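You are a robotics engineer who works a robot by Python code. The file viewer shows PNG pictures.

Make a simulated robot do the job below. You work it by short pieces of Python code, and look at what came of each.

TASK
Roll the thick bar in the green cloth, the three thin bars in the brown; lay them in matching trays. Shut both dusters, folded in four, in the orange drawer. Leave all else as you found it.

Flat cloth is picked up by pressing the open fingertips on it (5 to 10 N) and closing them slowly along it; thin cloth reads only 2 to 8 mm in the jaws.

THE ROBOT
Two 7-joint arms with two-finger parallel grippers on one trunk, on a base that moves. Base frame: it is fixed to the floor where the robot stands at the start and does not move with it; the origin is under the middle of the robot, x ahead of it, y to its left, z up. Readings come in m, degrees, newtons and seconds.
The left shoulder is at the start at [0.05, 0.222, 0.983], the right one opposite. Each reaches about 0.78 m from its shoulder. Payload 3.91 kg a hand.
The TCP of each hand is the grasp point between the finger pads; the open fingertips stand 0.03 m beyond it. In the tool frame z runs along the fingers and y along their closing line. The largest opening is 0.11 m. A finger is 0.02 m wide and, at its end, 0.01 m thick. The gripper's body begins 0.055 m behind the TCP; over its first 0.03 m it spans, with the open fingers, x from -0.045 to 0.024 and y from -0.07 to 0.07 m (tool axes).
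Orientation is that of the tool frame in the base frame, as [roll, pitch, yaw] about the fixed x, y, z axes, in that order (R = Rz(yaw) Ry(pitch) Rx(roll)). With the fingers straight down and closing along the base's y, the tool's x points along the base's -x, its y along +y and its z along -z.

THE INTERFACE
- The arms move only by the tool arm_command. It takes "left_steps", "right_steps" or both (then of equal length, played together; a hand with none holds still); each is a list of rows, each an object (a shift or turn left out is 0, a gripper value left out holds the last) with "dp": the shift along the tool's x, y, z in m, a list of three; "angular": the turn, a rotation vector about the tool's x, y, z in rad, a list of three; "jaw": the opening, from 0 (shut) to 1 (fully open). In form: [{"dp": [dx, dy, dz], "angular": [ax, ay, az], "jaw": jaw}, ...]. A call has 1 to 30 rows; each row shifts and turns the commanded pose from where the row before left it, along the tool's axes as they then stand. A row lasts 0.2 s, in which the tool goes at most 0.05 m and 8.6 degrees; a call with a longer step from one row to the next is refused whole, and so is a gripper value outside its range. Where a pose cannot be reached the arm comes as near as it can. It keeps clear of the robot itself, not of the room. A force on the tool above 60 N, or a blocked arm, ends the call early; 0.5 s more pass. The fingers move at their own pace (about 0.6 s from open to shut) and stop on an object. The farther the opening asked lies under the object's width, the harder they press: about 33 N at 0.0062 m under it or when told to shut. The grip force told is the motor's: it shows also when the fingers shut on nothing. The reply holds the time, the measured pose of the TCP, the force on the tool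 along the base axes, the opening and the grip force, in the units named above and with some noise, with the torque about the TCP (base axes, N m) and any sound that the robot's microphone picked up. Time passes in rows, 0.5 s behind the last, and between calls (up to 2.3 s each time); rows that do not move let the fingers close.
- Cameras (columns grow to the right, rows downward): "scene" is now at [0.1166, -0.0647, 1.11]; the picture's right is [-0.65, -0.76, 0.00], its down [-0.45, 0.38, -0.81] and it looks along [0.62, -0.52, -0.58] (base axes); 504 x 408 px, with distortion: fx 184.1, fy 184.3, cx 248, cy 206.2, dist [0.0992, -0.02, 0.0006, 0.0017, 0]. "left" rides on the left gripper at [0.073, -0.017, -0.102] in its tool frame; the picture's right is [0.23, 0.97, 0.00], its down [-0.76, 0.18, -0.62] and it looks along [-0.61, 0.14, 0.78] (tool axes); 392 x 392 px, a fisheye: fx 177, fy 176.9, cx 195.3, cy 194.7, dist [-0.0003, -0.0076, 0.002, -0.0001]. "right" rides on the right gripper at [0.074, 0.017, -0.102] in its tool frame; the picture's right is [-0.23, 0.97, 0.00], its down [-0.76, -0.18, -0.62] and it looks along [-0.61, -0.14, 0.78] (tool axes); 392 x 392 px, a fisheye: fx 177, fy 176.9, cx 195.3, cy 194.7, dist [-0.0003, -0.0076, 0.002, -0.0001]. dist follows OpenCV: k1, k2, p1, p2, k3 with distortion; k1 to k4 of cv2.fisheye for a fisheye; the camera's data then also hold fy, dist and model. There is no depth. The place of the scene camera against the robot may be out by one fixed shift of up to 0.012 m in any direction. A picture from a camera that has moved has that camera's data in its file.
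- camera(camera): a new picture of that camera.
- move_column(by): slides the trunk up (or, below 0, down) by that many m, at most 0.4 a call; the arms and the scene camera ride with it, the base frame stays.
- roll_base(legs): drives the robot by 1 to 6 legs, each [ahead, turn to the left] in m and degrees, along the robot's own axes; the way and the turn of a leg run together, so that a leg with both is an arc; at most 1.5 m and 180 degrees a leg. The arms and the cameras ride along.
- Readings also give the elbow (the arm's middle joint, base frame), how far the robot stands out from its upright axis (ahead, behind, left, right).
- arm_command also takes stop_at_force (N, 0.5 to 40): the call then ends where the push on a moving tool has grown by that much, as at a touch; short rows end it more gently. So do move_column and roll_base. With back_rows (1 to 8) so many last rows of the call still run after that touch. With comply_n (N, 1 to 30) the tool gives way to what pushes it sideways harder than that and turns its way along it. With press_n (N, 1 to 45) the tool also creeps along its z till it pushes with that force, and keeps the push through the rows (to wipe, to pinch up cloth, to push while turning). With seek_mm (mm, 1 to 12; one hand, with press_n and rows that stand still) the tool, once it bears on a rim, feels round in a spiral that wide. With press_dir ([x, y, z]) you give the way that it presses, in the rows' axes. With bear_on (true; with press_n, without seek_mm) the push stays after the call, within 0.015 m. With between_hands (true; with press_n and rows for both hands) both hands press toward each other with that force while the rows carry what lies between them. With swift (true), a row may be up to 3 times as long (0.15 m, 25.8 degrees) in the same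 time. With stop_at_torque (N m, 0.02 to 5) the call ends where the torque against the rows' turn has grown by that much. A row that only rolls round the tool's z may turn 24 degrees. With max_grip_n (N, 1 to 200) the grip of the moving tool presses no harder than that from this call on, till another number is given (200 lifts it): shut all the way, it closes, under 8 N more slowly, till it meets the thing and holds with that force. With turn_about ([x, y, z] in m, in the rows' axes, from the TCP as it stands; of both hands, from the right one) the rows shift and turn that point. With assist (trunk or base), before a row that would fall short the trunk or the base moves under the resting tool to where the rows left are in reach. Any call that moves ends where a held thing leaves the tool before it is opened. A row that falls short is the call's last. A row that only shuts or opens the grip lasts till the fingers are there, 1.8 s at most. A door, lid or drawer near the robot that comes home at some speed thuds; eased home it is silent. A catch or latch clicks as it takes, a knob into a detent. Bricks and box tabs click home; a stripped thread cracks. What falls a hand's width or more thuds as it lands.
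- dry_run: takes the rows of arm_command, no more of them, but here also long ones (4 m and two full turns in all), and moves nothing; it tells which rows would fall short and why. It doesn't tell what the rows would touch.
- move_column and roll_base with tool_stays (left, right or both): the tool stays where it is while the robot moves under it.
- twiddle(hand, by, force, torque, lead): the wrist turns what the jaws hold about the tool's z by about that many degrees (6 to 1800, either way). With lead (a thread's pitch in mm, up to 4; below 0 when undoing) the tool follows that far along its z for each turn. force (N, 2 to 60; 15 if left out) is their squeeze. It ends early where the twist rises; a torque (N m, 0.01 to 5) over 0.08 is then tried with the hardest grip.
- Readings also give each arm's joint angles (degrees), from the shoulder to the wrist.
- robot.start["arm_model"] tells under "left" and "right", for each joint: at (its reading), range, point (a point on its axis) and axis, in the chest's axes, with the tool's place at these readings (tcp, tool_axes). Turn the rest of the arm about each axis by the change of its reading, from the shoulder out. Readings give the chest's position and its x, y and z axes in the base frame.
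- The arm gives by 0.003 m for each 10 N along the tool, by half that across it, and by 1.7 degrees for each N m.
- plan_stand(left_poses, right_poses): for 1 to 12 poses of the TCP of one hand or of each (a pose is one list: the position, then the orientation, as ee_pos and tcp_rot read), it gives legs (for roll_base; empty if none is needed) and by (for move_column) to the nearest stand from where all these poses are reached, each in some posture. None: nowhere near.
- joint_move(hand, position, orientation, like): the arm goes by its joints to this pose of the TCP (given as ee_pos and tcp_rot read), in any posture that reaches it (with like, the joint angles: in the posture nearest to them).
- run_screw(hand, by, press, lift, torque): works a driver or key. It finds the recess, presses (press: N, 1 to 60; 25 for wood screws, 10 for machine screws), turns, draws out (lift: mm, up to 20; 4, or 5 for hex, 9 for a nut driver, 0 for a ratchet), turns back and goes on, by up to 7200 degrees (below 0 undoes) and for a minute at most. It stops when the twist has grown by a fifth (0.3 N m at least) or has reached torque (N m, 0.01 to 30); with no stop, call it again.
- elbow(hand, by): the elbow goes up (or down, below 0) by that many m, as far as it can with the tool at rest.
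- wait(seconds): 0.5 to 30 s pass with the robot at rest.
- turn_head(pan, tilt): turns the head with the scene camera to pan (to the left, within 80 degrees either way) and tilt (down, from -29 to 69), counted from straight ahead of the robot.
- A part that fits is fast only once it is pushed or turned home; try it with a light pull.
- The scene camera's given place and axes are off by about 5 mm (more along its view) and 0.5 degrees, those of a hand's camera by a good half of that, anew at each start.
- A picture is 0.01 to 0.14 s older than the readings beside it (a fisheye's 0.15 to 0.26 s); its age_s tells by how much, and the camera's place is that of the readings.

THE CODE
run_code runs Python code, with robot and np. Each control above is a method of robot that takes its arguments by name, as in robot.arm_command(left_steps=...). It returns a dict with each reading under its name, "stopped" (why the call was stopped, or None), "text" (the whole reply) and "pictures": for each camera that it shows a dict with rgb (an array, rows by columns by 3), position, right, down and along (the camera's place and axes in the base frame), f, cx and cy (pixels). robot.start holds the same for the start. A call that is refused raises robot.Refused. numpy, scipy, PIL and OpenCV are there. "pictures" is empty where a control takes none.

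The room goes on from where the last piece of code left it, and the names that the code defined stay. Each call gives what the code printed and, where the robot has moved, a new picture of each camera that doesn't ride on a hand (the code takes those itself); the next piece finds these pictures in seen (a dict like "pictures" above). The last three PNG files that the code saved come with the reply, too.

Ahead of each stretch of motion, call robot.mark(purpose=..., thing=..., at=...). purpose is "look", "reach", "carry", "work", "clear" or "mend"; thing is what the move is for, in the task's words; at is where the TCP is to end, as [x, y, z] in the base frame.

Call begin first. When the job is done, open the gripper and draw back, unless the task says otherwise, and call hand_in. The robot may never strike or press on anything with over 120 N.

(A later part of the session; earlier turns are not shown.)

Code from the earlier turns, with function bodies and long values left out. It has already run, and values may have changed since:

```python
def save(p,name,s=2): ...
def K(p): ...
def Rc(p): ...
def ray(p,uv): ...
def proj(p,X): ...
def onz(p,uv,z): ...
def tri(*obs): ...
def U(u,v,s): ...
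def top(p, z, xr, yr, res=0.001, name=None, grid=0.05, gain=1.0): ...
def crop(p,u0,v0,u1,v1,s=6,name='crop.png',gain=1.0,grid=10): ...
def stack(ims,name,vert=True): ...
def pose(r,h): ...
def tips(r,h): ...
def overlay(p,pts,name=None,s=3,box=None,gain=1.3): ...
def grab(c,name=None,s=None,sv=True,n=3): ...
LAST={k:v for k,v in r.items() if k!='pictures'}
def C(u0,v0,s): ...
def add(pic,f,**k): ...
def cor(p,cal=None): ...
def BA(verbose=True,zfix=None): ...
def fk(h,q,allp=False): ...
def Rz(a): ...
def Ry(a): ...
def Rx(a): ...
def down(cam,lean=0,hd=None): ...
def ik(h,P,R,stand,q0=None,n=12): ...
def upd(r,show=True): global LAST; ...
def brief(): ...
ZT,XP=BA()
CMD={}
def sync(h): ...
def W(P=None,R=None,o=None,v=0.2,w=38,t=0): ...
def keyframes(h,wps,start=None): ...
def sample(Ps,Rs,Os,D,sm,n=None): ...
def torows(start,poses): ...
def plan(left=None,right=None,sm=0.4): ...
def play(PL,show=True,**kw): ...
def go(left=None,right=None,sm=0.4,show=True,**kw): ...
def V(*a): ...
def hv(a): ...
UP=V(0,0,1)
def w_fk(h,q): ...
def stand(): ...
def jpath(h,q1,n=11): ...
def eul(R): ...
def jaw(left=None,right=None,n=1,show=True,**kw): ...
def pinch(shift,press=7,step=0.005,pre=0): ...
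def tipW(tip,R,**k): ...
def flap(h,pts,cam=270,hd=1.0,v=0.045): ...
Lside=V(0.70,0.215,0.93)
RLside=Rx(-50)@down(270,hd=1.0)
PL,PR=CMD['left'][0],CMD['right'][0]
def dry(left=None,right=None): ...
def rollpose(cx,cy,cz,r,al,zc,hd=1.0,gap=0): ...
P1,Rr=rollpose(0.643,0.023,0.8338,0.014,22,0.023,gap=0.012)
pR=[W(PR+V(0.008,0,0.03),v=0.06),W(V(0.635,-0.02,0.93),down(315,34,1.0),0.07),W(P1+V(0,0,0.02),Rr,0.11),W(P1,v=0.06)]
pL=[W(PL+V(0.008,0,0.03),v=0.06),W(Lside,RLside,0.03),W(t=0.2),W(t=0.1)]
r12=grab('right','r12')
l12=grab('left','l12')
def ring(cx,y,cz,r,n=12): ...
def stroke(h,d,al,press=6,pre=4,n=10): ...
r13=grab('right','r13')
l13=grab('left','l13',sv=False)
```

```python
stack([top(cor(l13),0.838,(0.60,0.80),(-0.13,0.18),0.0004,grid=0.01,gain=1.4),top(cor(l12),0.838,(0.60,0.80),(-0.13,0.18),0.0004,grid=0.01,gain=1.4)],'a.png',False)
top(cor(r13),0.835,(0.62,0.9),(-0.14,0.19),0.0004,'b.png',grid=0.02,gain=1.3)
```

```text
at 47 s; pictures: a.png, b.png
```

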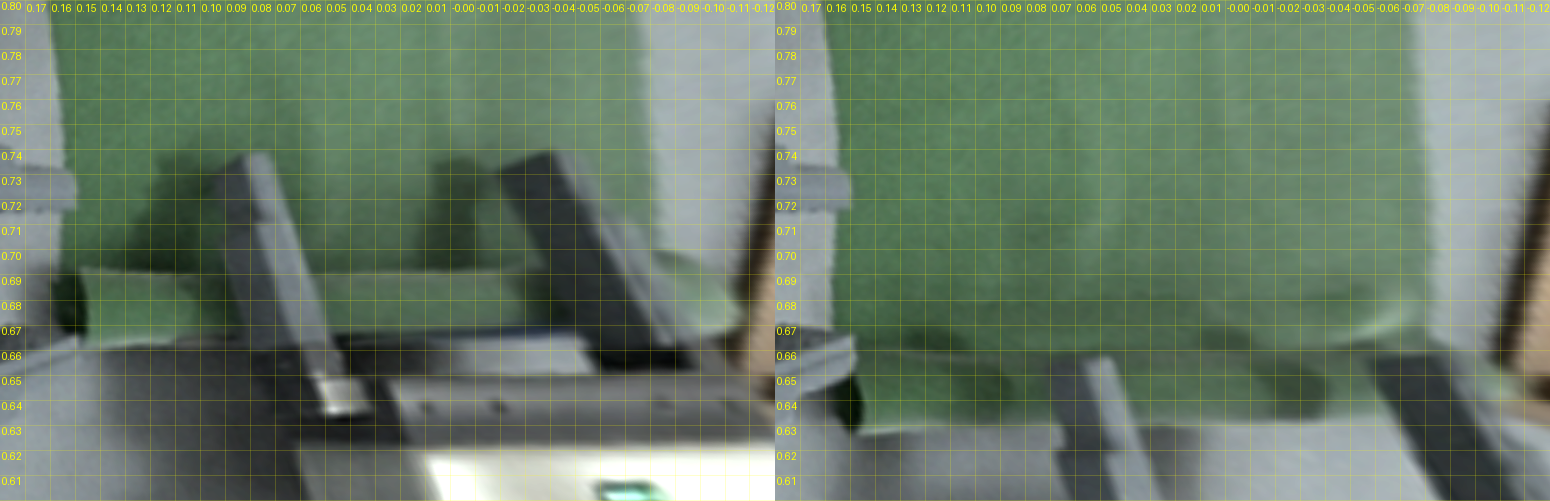

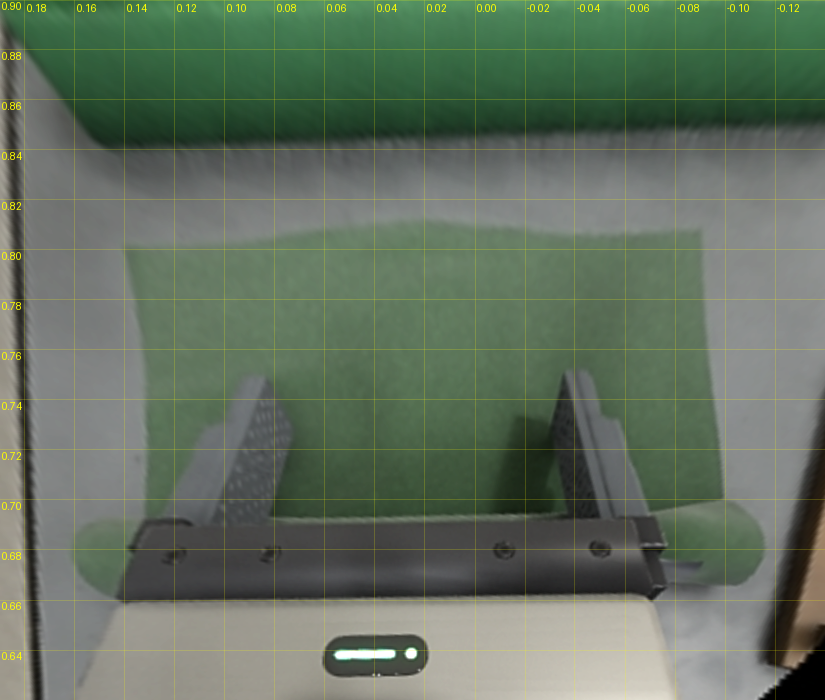

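```python
def cycle(h,cx,cy,r,d,al=22,z0=0.821,zc=0.025,hd=1.0,gap=0.005,press=6,n=9):
    P,R,_=CMD[h]
    P1,R1=rollpose(cx,cy,z0+r,r,al,zc,hd,gap)
    nrm=R[:,0]; lift=max(0.008,(P1-P)@nrm+0.004)
    go(**{h:[W(P+nrm*lift-R[:,2]*0.006,v=0.05),W(P1+nrm*0.004,R1,v=0.1),W(P1,v=0.04)]},sm=0.2,show=False)
    return stroke(h,d,al,press,pre=3,n=n)
robot.mark(purpose="work",thing="the thick bar in the green cloth",at=[0.755,0.024,0.848])
cycle('right',0.679,0.024,0.015,0.045)
r14=grab('right','r14'); l14=grab('left','l14')
top(cor(l14),0.838,(0.64,0.86),(-0.13,0.18),0.0004,'a.png',grid=0.01,gain=1.4)
```

```text
t 51.5 stopped: None base [0.1766, 0.0046, 3.1] chest 1.1819
  left [0.6998, 0.2154, 0.9287] [179.0, -49.8, -88.3] F [-1.0, -1.9, -0.4] open 0.0302 grip 0.1 q [66, 43, -73, 65, -56, 72, -83] elb [0.422, 0.429, 1.092]
  right [0.7499, 0.0252, 0.8484] [179.8, -68.2, 1.0] F [-1.5, 3.7, 10.6] open 0.1099 grip 0.0 q [75, 4, -124, 76, 5, -71, -57] elb [0.528, -0.202, 1.094]
  >> right joints allow a turn about the tool's z of: [290.0, -130.0]
at 52 s; pictures: scene, r14.png, l14.png, a.png
```

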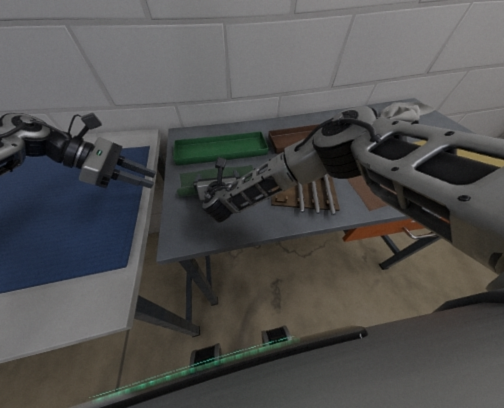

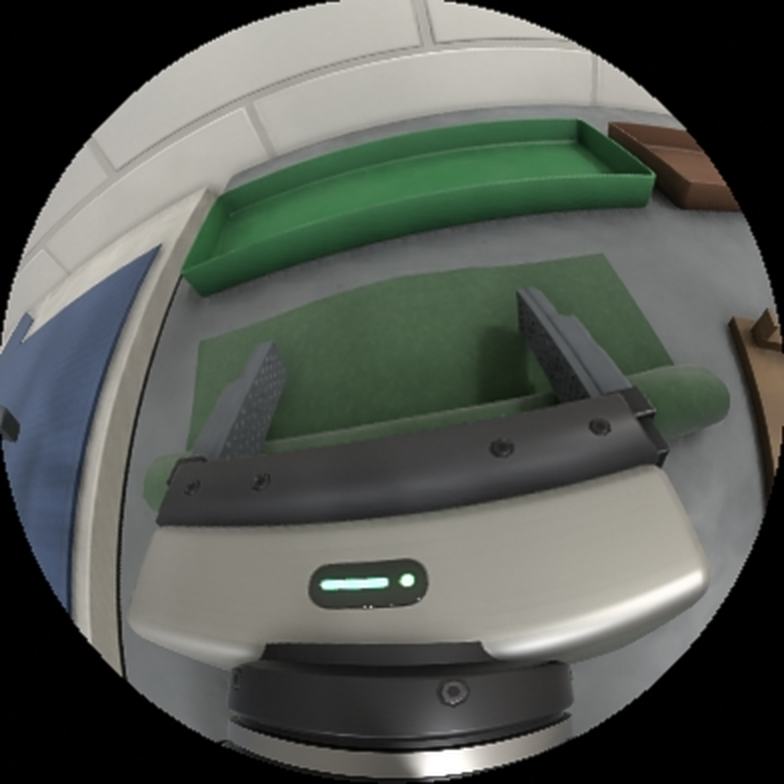

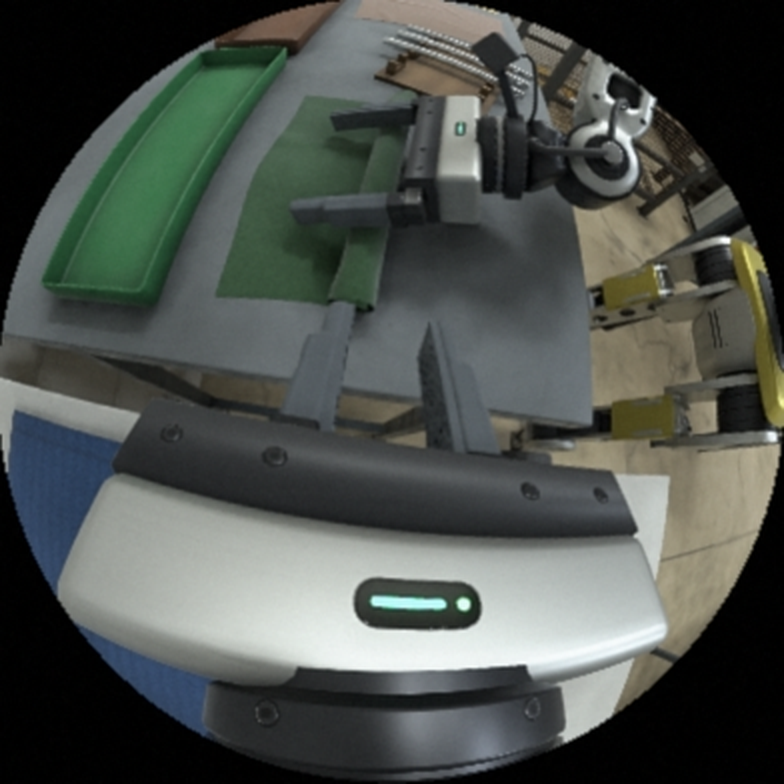

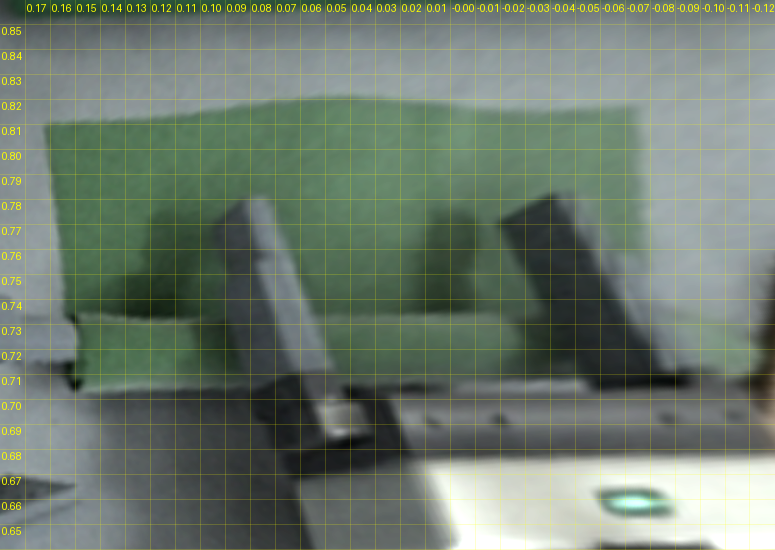

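```python
robot.mark(purpose="work",thing="the thick bar in the green cloth",at=[0.792,0.025,0.85])
cycle('right',0.719,0.025,0.0155,0.046)
l15=grab('left','l15')
top(cor(l15),0.838,(0.68,0.88),(-0.13,0.18),0.0004,'a.png',grid=0.01,gain=1.4)
```

```text
t 56.1 stopped: None base [0.1766, 0.0046, 3.1] chest 1.1819
  left [0.6998, 0.2154, 0.9288] [179.0, -49.8, -88.3] F [-0.4, 0.2, -0.4] open 0.0302 grip 0.1 q [66, 43, -73, 65, -56, 72, -83] elb [0.422, 0.429, 1.092]
  right [0.7928, 0.026, 0.8481] [-179.8, -68.0, 0.9] F [-0.9, 3.5, 10.6] open 0.1099 grip 0.1 q [74, 2, -122, 65, 5, -62, -60] elb [0.525, -0.193, 1.088]
  >> right joints allow a turn about the tool's z of: [290.0, -130.0]
at 56 s; pictures: scene, l15.png, a.png
```

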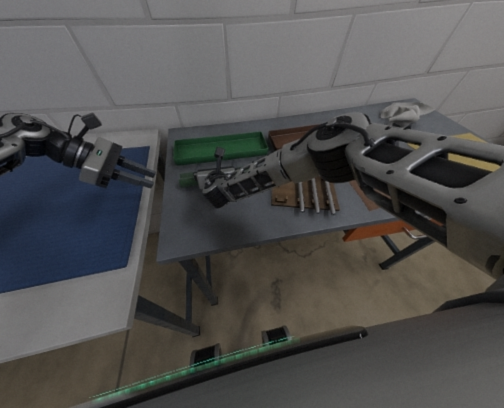

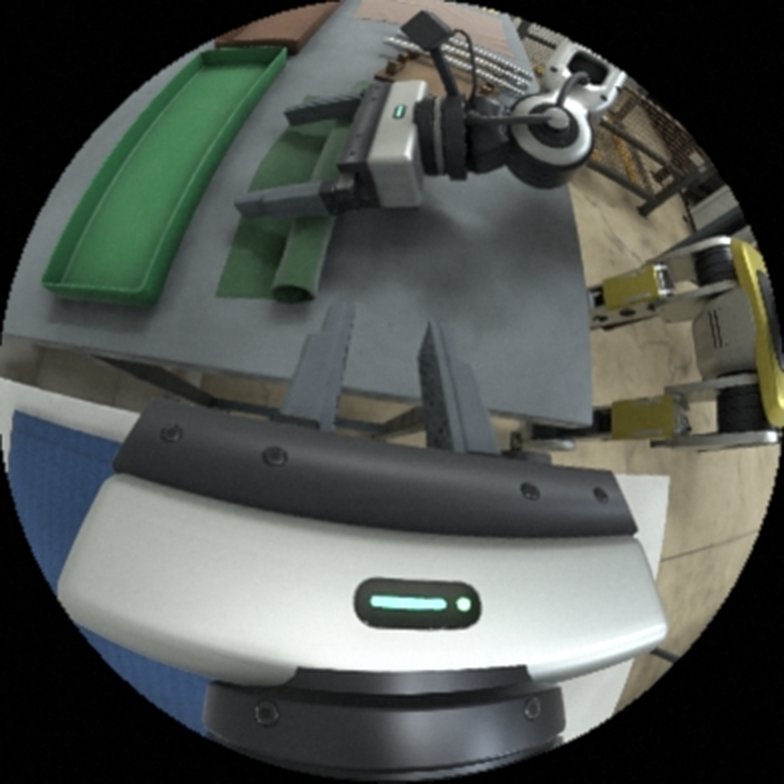

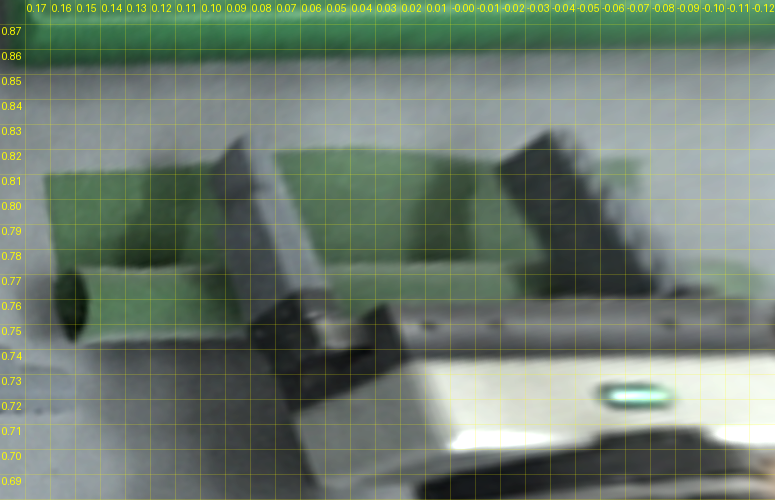

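```python
robot.mark(purpose="work",thing="the thick bar in the green cloth",at=[0.833,0.026,0.85])
cycle('right',0.760,0.026,0.0158,0.0455)
l16=grab('left','l16')
top(cor(l16),0.838,(0.70,0.90),(-0.13,0.18),0.0004,'a.png',grid=0.01,gain=1.4)
```

```text
t 60.9 stopped: None base [0.1766, 0.0046, 3.1] chest 1.1819
  left [0.6996, 0.2154, 0.9289] [179.1, -49.8, -88.3] F [-0.3, -1.0, -0.2] open 0.0302 grip 0.1 q [66, 43, -73, 65, -56, 72, -83] elb [0.422, 0.429, 1.092]
  right [0.8315, 0.027, 0.8477] [-179.7, -67.8, 0.8] F [-2.5, 4.1, 10.7] open 0.1099 grip 0.0 q [72, -1, -119, 52, 6, -53, -64] elb [0.52, -0.175, 1.079]
  >> right joints allow a turn about the tool's z of: [290.0, -120.0]
at 62 s; pictures: scene, l16.png, a.png
```

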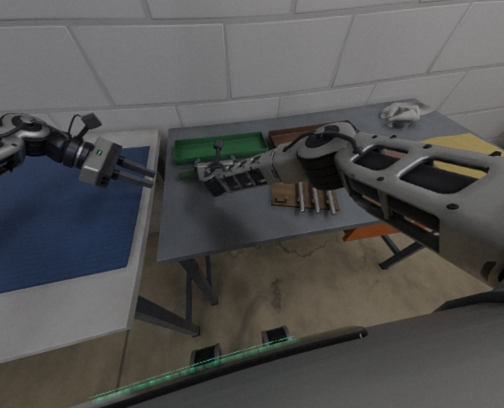

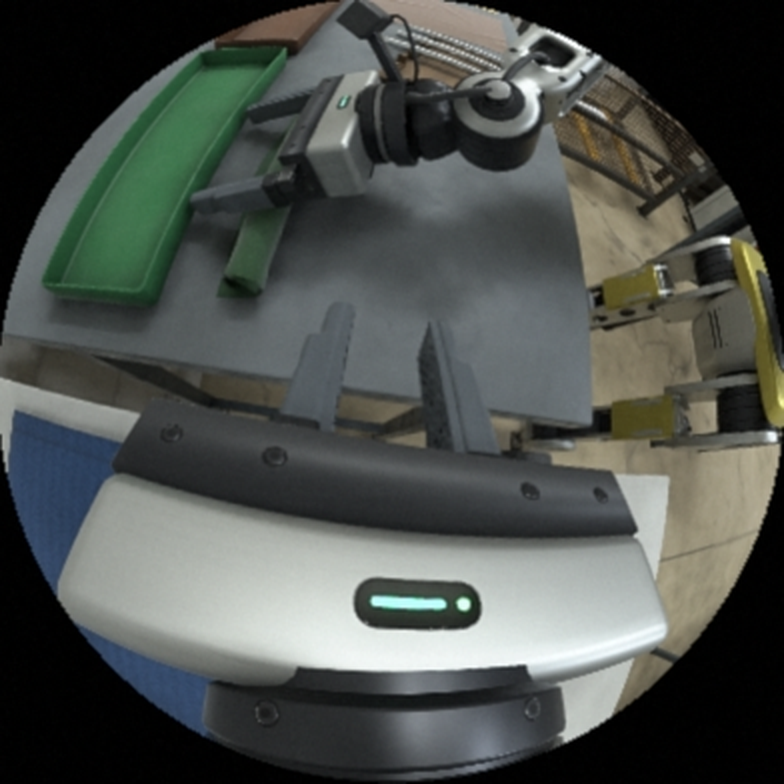

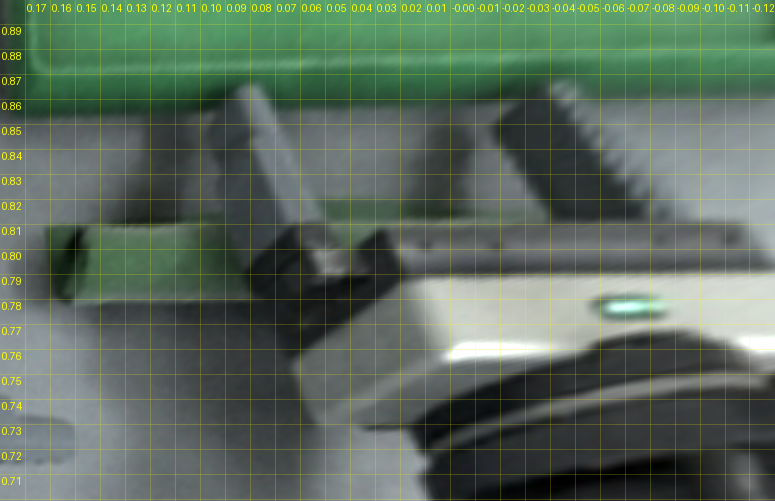

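```python
robot.mark(purpose="work",thing="the thick bar in the green cloth",at=[0.835,0.027,0.857])
cycle('right',0.796,0.027,0.016,0.028,n=6)
l17=grab('left','l17'); r17=grab('right','r17')
top(cor(l17),0.838,(0.70,0.90),(-0.13,0.18),0.0004,'a.png',grid=0.01,gain=1.4)
```

```text
t 66.7 stopped: None base [0.1766, 0.0046, 3.1] chest 1.182
  left [0.7, 0.2155, 0.9287] [179.0, -49.8, -88.3] F [-0.8, 0.2, -0.1] open 0.0302 grip 0.1 q [66, 43, -73, 65, -56, 72, -83] elb [0.422, 0.429, 1.092]
  right [0.831, 0.0276, 0.8448] [-179.7, -67.9, 0.9] F [-4.2, 3.5, 6.4] open 0.1099 grip 0.0 q [71, -1, -118, 51, 5, -53, -64] elb [0.518, -0.175, 1.074]
  >> right joints allow a turn about the tool's z of: [290.0, -120.0]
at 67 s; pictures: scene, l17.png, r17.png, a.png
```

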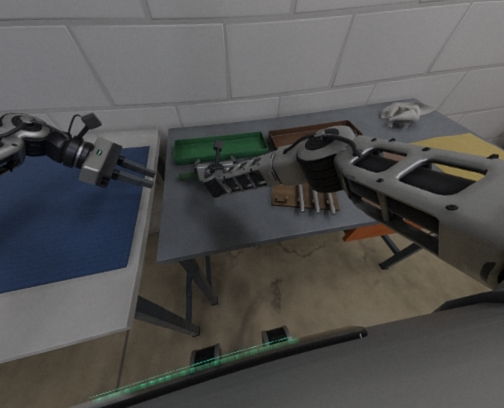

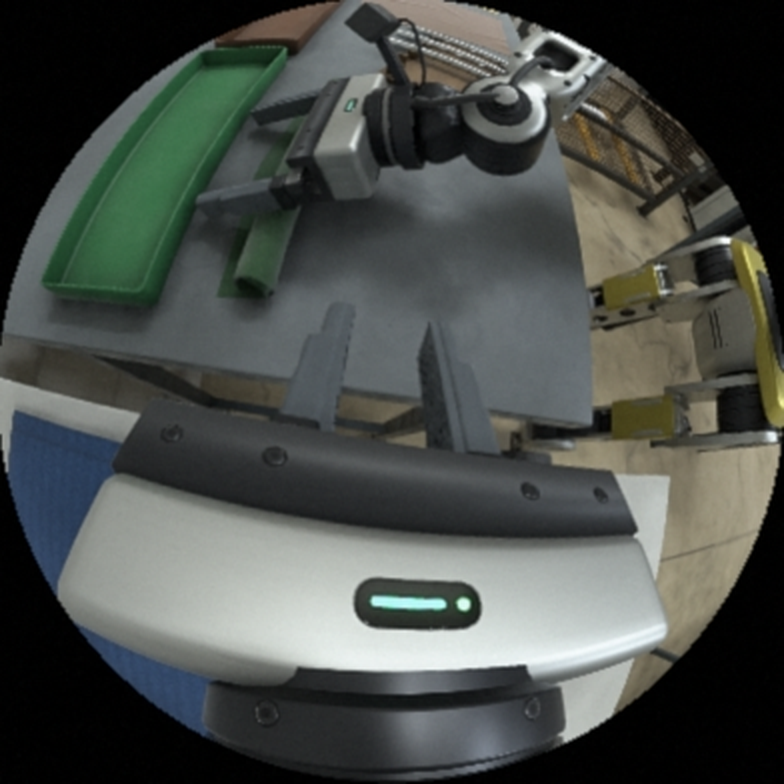

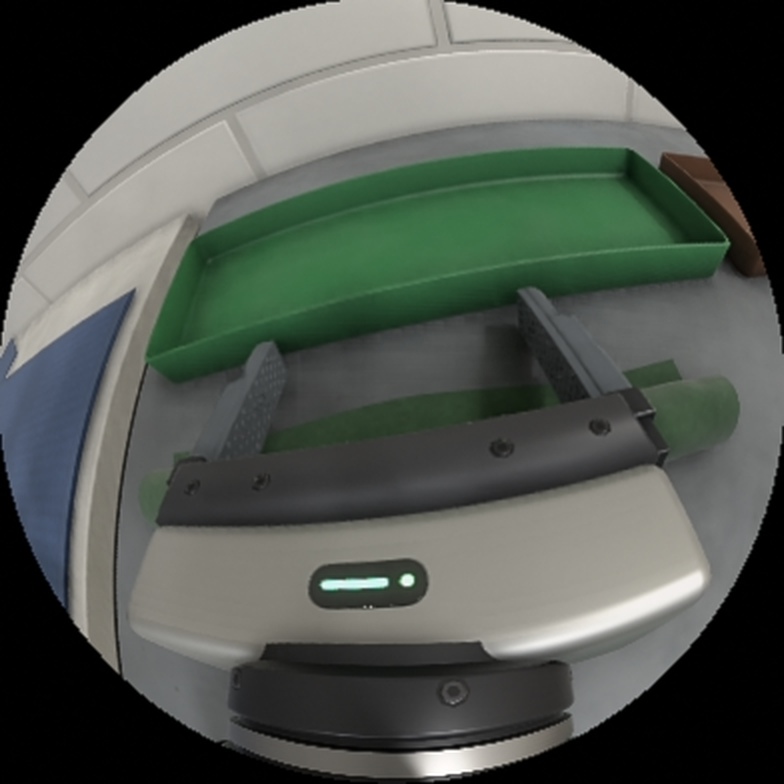

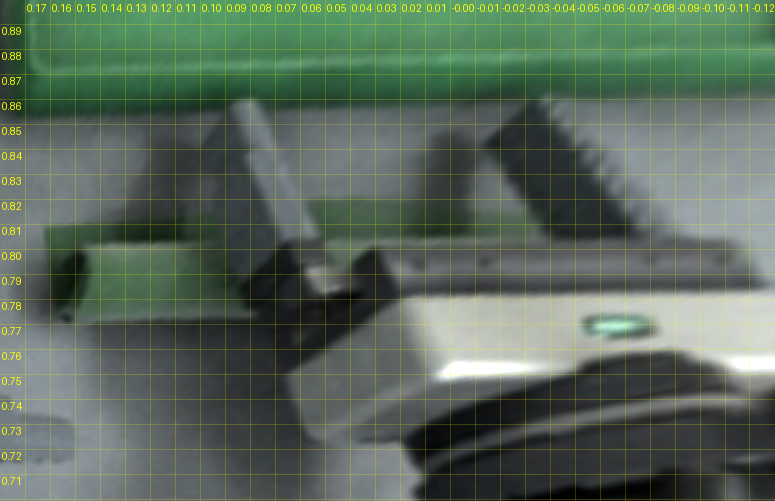

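```python
robot.mark(purpose="mend",thing="the green roll's last turn",at=[0.778,0.027,0.876])
P,R,_=CMD['right']
P1,R1=rollpose(0.788,0.027,0.821+0.016,0.016,22,0.024,1.0,0.007)
go(right=[W(P+V(0.002,0,0.014),v=0.04),W(t=0.15),W(P1+V(0.004,0,0.005),R1,v=0.1),W(P1,v=0.04)],sm=0.15)
l18=grab('left','l18',n=1,sv=False); r18=grab('right','r18')
top(cor(l18),0.838,(0.70,0.90),(-0.13,0.18),0.0004,'a.png',grid=0.01,gain=1.4)
```

```text
t 68.4 stopped: None base [0.1766, 0.0046, 3.1] chest 1.1819
  left [0.7002, 0.2154, 0.9285] [179.0, -49.9, -88.2] F [-1.4, -0.2, 0.0] open 0.0302 grip 0.0 q [66, 43, -73, 65, -56, 72, -83] elb [0.422, 0.429, 1.092]
  right [0.7777, 0.0269, 0.8747] [-179.8, -68.2, 0.5] F [-2.5, 3.6, 1.8] open 0.1099 grip 0.1 q [75, 6, -117, 74, 5, -68, -64] elb [0.529, -0.211, 1.096]
  >> right joints allow a turn about the tool's z of: [280.0, -130.0]
at 68 s; pictures: scene, r18.png, a.png
```

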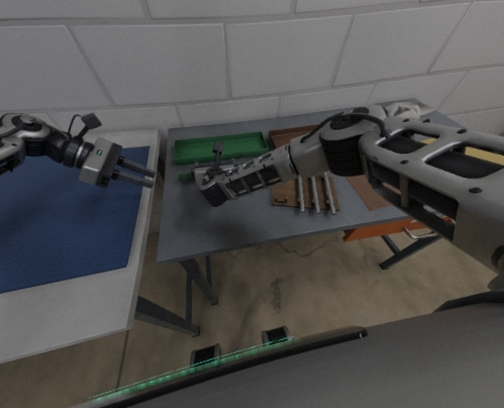

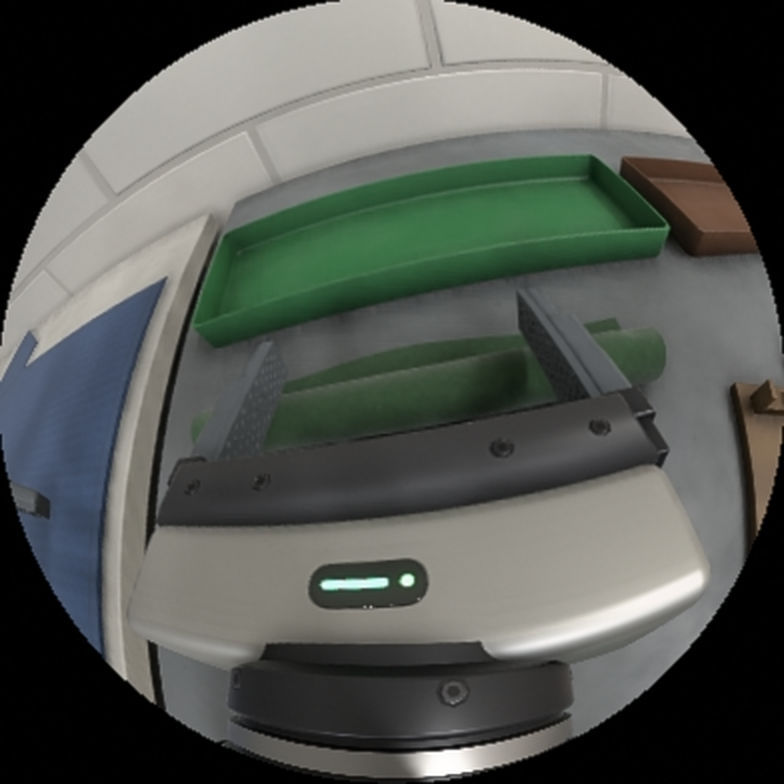

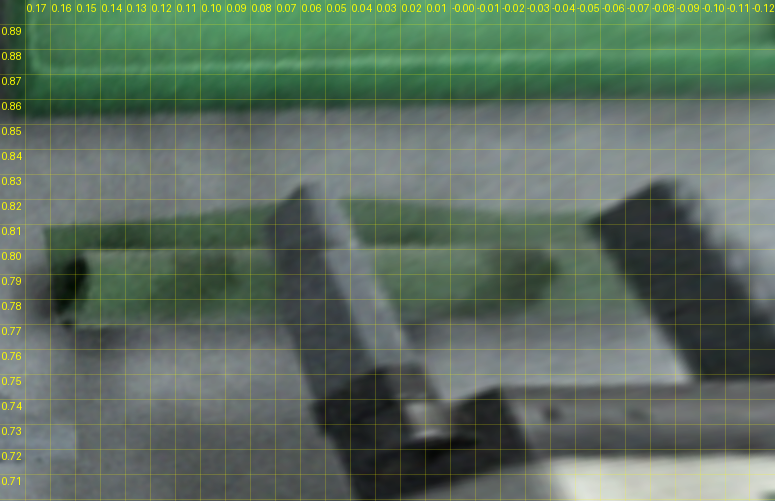

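```python
robot.mark(purpose="work",thing="the thick bar in the green cloth",at=[0.835,0.027,0.853])
upd(robot.arm_command(right_steps=[{'dp':[0,0,0]}]*7,press_n=8,press_dir=[-1,0,0])); sync('right')
l19=grab('left','l19',n=1,sv=False)
a=top(cor(l19),0.838,(0.70,0.90),(-0.13,0.18),0.0004,grid=0.01,gain=1.4)
d=min(0.036,(0.837-LAST['right_ee_pos'][0])/1.927); print(d)
stroke('right',d,22,press=8,pre=0,n=9)
l20=grab('left','l20',n=2)
stack([a,top(cor(l20),0.838,(0.70,0.90),(-0.13,0.18),0.0004,grid=0.01,gain=1.4)],'a.png',False)
```

```text
t 70.0 stopped: None base [0.1766, 0.0046, 3.1] chest 1.182
  left [0.6998, 0.2156, 0.9286] [179.1, -49.9, -88.3] F [-1.1, -0.8, -0.3] open 0.0302 grip 0.0 q [66, 43, -73, 65, -56, 72, -83] elb [0.422, 0.429, 1.092]
  right [0.7727, 0.0273, 0.8652] [179.9, -69.0, 0.9] F [-1.9, 5.1, 10.6] open 0.1099 grip 0.1 q [73, 5, -118, 73, 3, -69, -63] elb [0.526, -0.208, 1.088]
  >> right joints allow a turn about the tool's z of: [280.0, -130.0]
0.03336792942397505
t 72.2 stopped: None base [0.1766, 0.0046, 3.1] chest 1.1819
  left [0.6996, 0.2155, 0.9289] [179.1, -49.8, -88.3] F [-0.9, -1.0, -0.5] open 0.0302 grip 0.0 q [66, 43, -73, 65, -56, 72, -83] elb [0.422, 0.429, 1.092]
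  right [0.837, 0.0286, 0.8544] [180.0, -68.7, 0.7] F [-1.9, 3.7, 11.6] open 0.1099 grip 0.1 q [70, -1, -116, 50, 4, -53, -66] elb [0.518, -0.174, 1.075]
  >> right joints allow a turn about the tool's z of: [290.0, -120.0]
at 72 s; pictures: scene, l20.png, a.png
```

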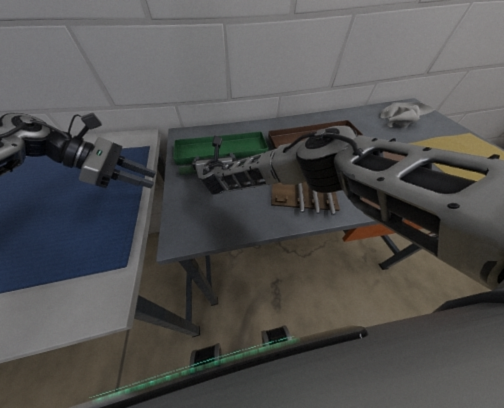

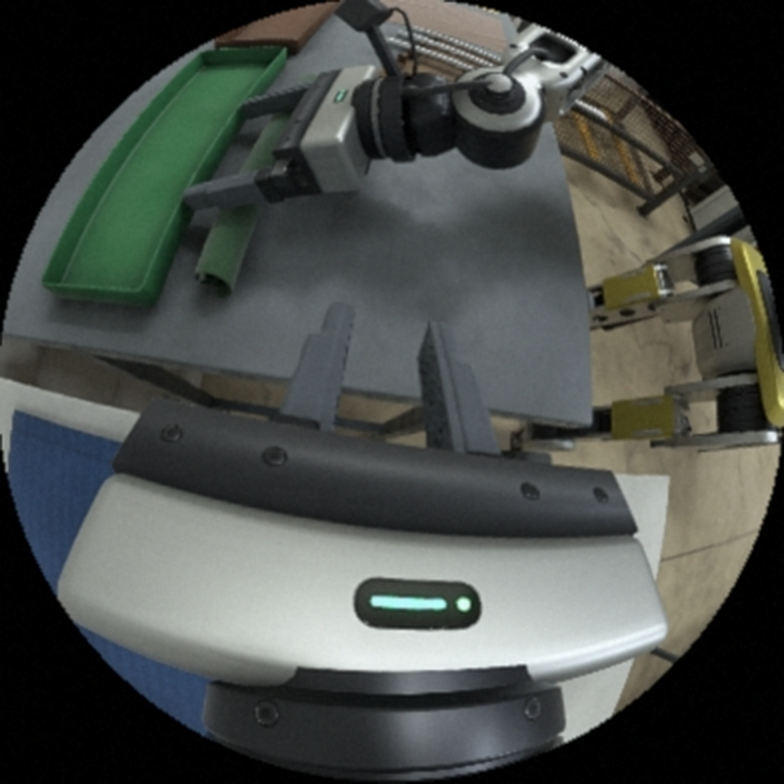

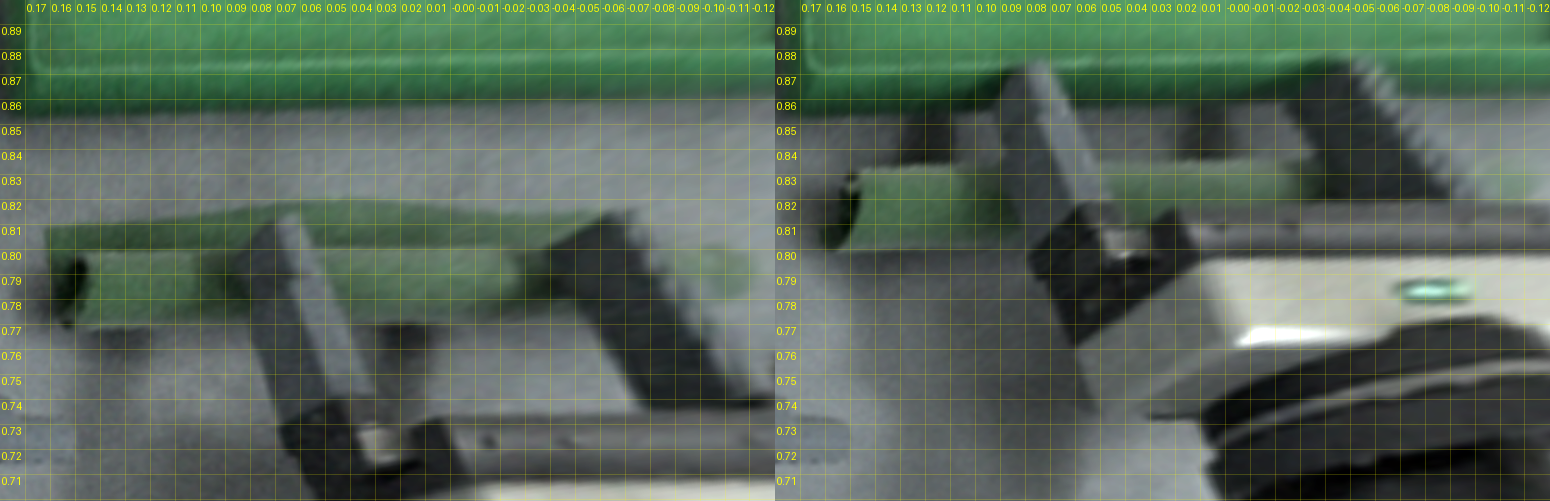

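```python
def relpose(Pw,Rw,new,old=None):
    """world pose now that becomes (Pw,Rw) once the base stands at new"""
    old=old or LAST['robot x, y, heading']
    Q=Rz(old[2]-new[2]); return Q@(np.array(Pw,float)-V(new[0],new[1],0))+V(old[0],old[1],0),Q@Rw
SB=(0.30,-0.385,2.7)
bars=[(XP['thin%d'%i]+XP['far%d'%i])/2 for i in(1,2,3)]; print(bars)
Rt=down(360,hd=-14.7)
pR1,RR1=relpose(bars[2]+V(0,0,0.12),Rt,SB)
pL1,RL1=relpose(V(0.69,-0.03,0.99),RLside,SB)
P=CMD['right'][0]
pathR=[W(P+V(0.001,0,0.016),v=0.04),W(P+V(-0.03,0,0.07),v=0.15),W(pR1,RR1,0.032)]
pathL=[W(t=0.2),W(t=0.2),W(pL1,RL1)]
print(pR1,pL1); dry(left=pathL,right=pathR)
stB=(SB[0]+0.004,SB[1],2.7,1.183)
for h,P_,R_ in [('right',bars[0]+UP*0.03,Rt),('right',[0.65,-0.54,0.855],down(270)),('left',[0.6,-0.46,0.85],down(270)),('right',[0.6,-0.62,0.85],down(270)),('right',[0.86,-0.54,0.87],down(360)),('left',[0.82,0.027,0.86],down(270,15)),('left',[0.93,0.0,0.86],down(270,30)),('right',[0.94,-0.39,0.86],down(270,30))]:
    print(h,P_,ik(h,P_,R_,stB,LAST[h+'_joint angles'] if h=='left' else [80,12,-102,82,83,-75,-16],1))
```

```text
[array([ 0.6773, -0.2343,  0.8421]), array([ 0.6662, -0.2753,  0.8421]), array([ 0.6553, -0.316 ,  0.8425])]
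[0.5314 0.0761 0.9625] [0.5641 0.3623 0.99  ]
every row is in reach
right [ 0.6773 -0.2343  0.8721] [(array([ 74., -11., -96.,  71.,  76., -83., -79.]), array([ 0.64, -0.52,  1.1 ]))]
right [0.65, -0.54, 0.855] [(array([ 68.,  50., -94., 121.,  67., -80., -16.]), array([ 0.57, -0.81,  1.1 ]))]
left [0.6, -0.46, 0.85] [(array([  74.,   -2., -103.,   97., -108.,   80.,   12.]), array([ 0.63, -0.18,  1.1 ]))]
right [0.6, -0.62, 0.85] [(array([ 64.,  69., -96., 132.,  62., -74., -23.]), array([ 0.49, -0.87,  1.13]))]
right [0.86, -0.54, 0.87] [(array([  83.,   27., -103.,   65.,   91.,  -73., -141.]), array([ 0.64, -0.71,  1.14]))]
left [0.82, 0.027, 0.86] [(array([  68.,   57.,  -83.,   76., -104.,   62.,  -69.]), array([0.5 , 0.09, 1.12]))]
left [0.93, 0.0, 0.86] [(array([  70.,   41.,  -86.,   54., -107.,   45.,  -71.]), array([0.56, 0.03, 1.1 ]))]
right [0.94, -0.39, 0.86] [(array([ 72.,   5., -89.,  50.,  51., -59., -34.]), array([ 0.65, -0.59,  1.09]))]
at 72 s; pictures: scene
```

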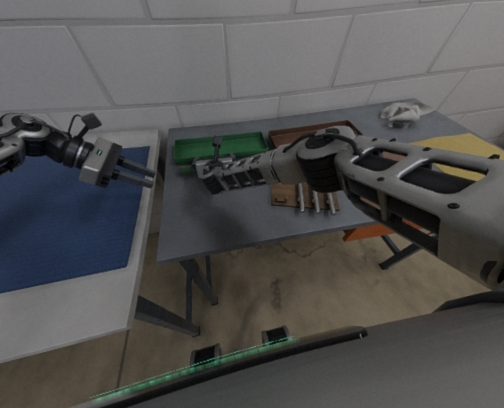

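```python
SB=(0.288,-0.385,2.7)
pR1,RR1=relpose(bars[2]+V(0,0,0.12),Rt,SB)
pL1,RL1=relpose(V(0.69,-0.03,0.99),RLside,SB)
pathR=[W(P+V(0.001,0,0.016),v=0.04),W(P+V(-0.03,0,0.07),v=0.15),W(pR1,RR1,0.032)]
pathL=[W(t=0.2),W(t=0.2),W(pL1,RL1)]
robot.mark(purpose="clear",thing="the green roll",at=pR1.tolist())
go(left=pathL,right=pathR,sm=0.3)
s21=grab('scene','s21',sv=False); crop(s21,150,120,370,270,6,'a.png',1.7)
def simlegs(legs,st=None):
    x,y,h=st or LAST['robot x, y, heading']
    for a,t in legs:
        for _ in range(50):
            h+=t/100; x+=a/50*np.cos(np.radians(h)); y+=a/50*np.sin(np.radians(h)); h+=t/100
    return np.round([x,y,h],3)
legs=[[0.04,-84],[0.346,0],[0.04,83.6]]; print(simlegs(legs))
```

```text
t 75.7 stopped: None base [0.1766, 0.0046, 3.1] chest 1.1815
  left [0.576, 0.3626, 0.9886] [179.2, -49.8, -88.3] F [-0.9, -1.5, 0.1] open 0.0302 grip 0.1 q [60, 76, -66, 86, -46, 81, -90] elb [0.287, 0.517, 1.143]
  right [0.5436, 0.0751, 0.9603] [179.9, 0.6, -14.4] F [-1.4, -0.5, 1.2] open 0.0324 grip 0.1 q [80, 7, -85, 97, 81, -95, -73] elb [0.537, -0.213, 1.129]
  >> left joints allow a turn about the tool's z of: [80.0, -260.0]
  >> right joints allow a turn about the tool's z of: [250.0, -100.0]
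[ 0.288 -0.383  2.7  ]
at 76 s; pictures: scene, a.png
```

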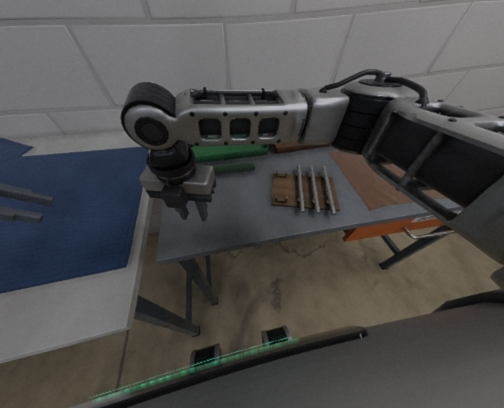

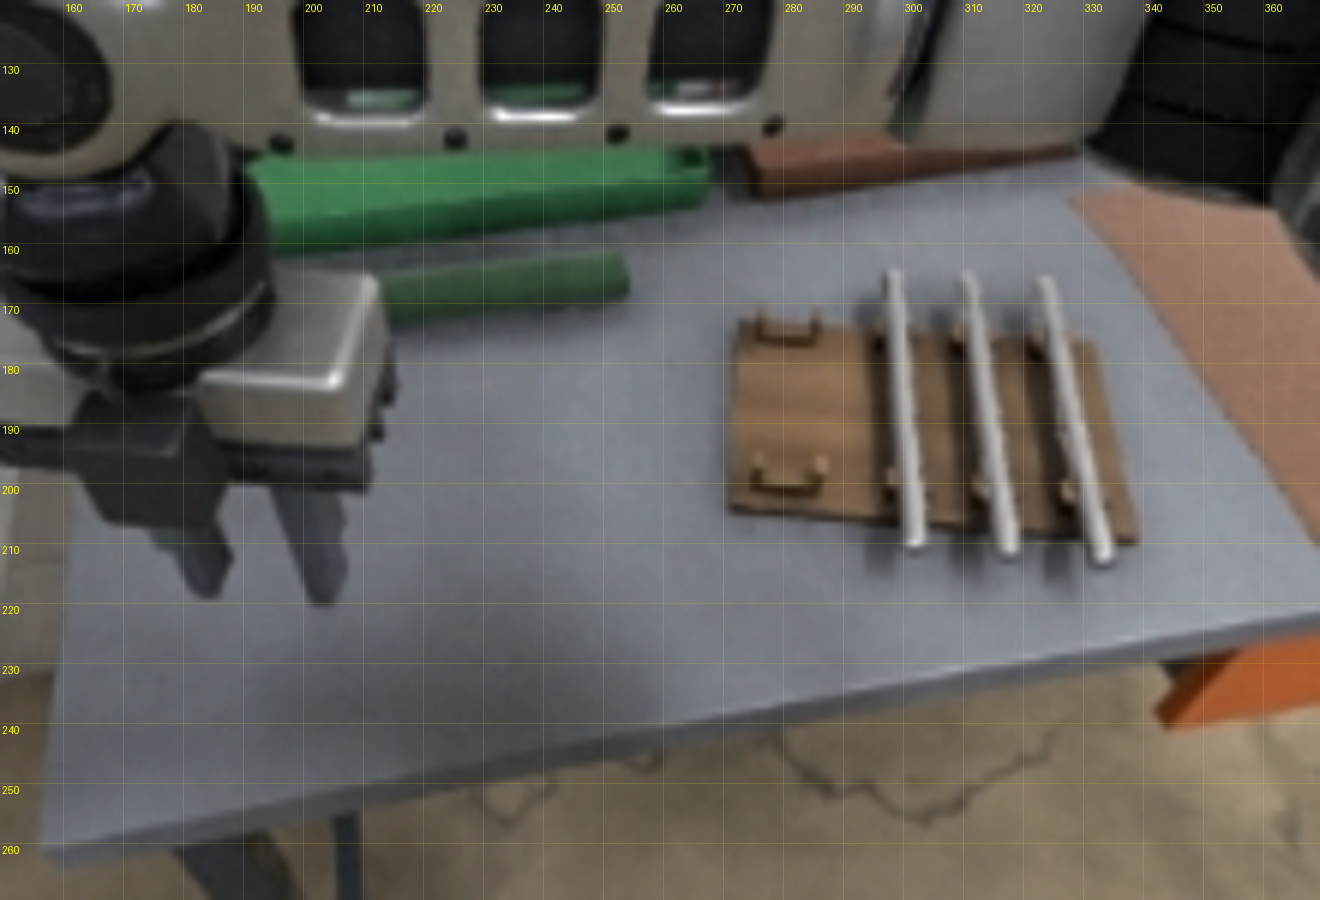

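```python
robot.mark(purpose="reach",thing="the thin bars",at=(bars[2]+V(0,0,0.12)).tolist())
upd(robot.roll_base(legs=legs)); sync('left'); sync('right')
s22=grab('scene','s22');l22=grab('left','l22');r22=grab('right','r22',sv=False)
overlay(cor(r22),[XP[k] for k in('thin1','thin2','thin3','far1','far2','far3','bNL','bFL','bNR','bFR')]+bars,'a.png',3,gain=1.0)
```

```text
t 85.3 stopped: None base [0.288, -0.3811, 2.9] chest 1.1815
  left [0.6877, -0.0243, 0.9878] [179.4, -49.9, -88.6] F [0.3, -2.1, 0.0] open 0.0302 grip 0.1 q [60, 76, -66, 86, -46, 81, -90] elb [0.399, 0.132, 1.143]
  right [0.6541, -0.3111, 0.9597] [179.9, 0.5, -14.2] F [-0.8, 1.4, -0.1] open 0.0324 grip 0.0 q [80, 7, -85, 96, 81, -95, -74] elb [0.646, -0.599, 1.129]
at 85 s; pictures: scene, s22.png, l22.png, a.png
```

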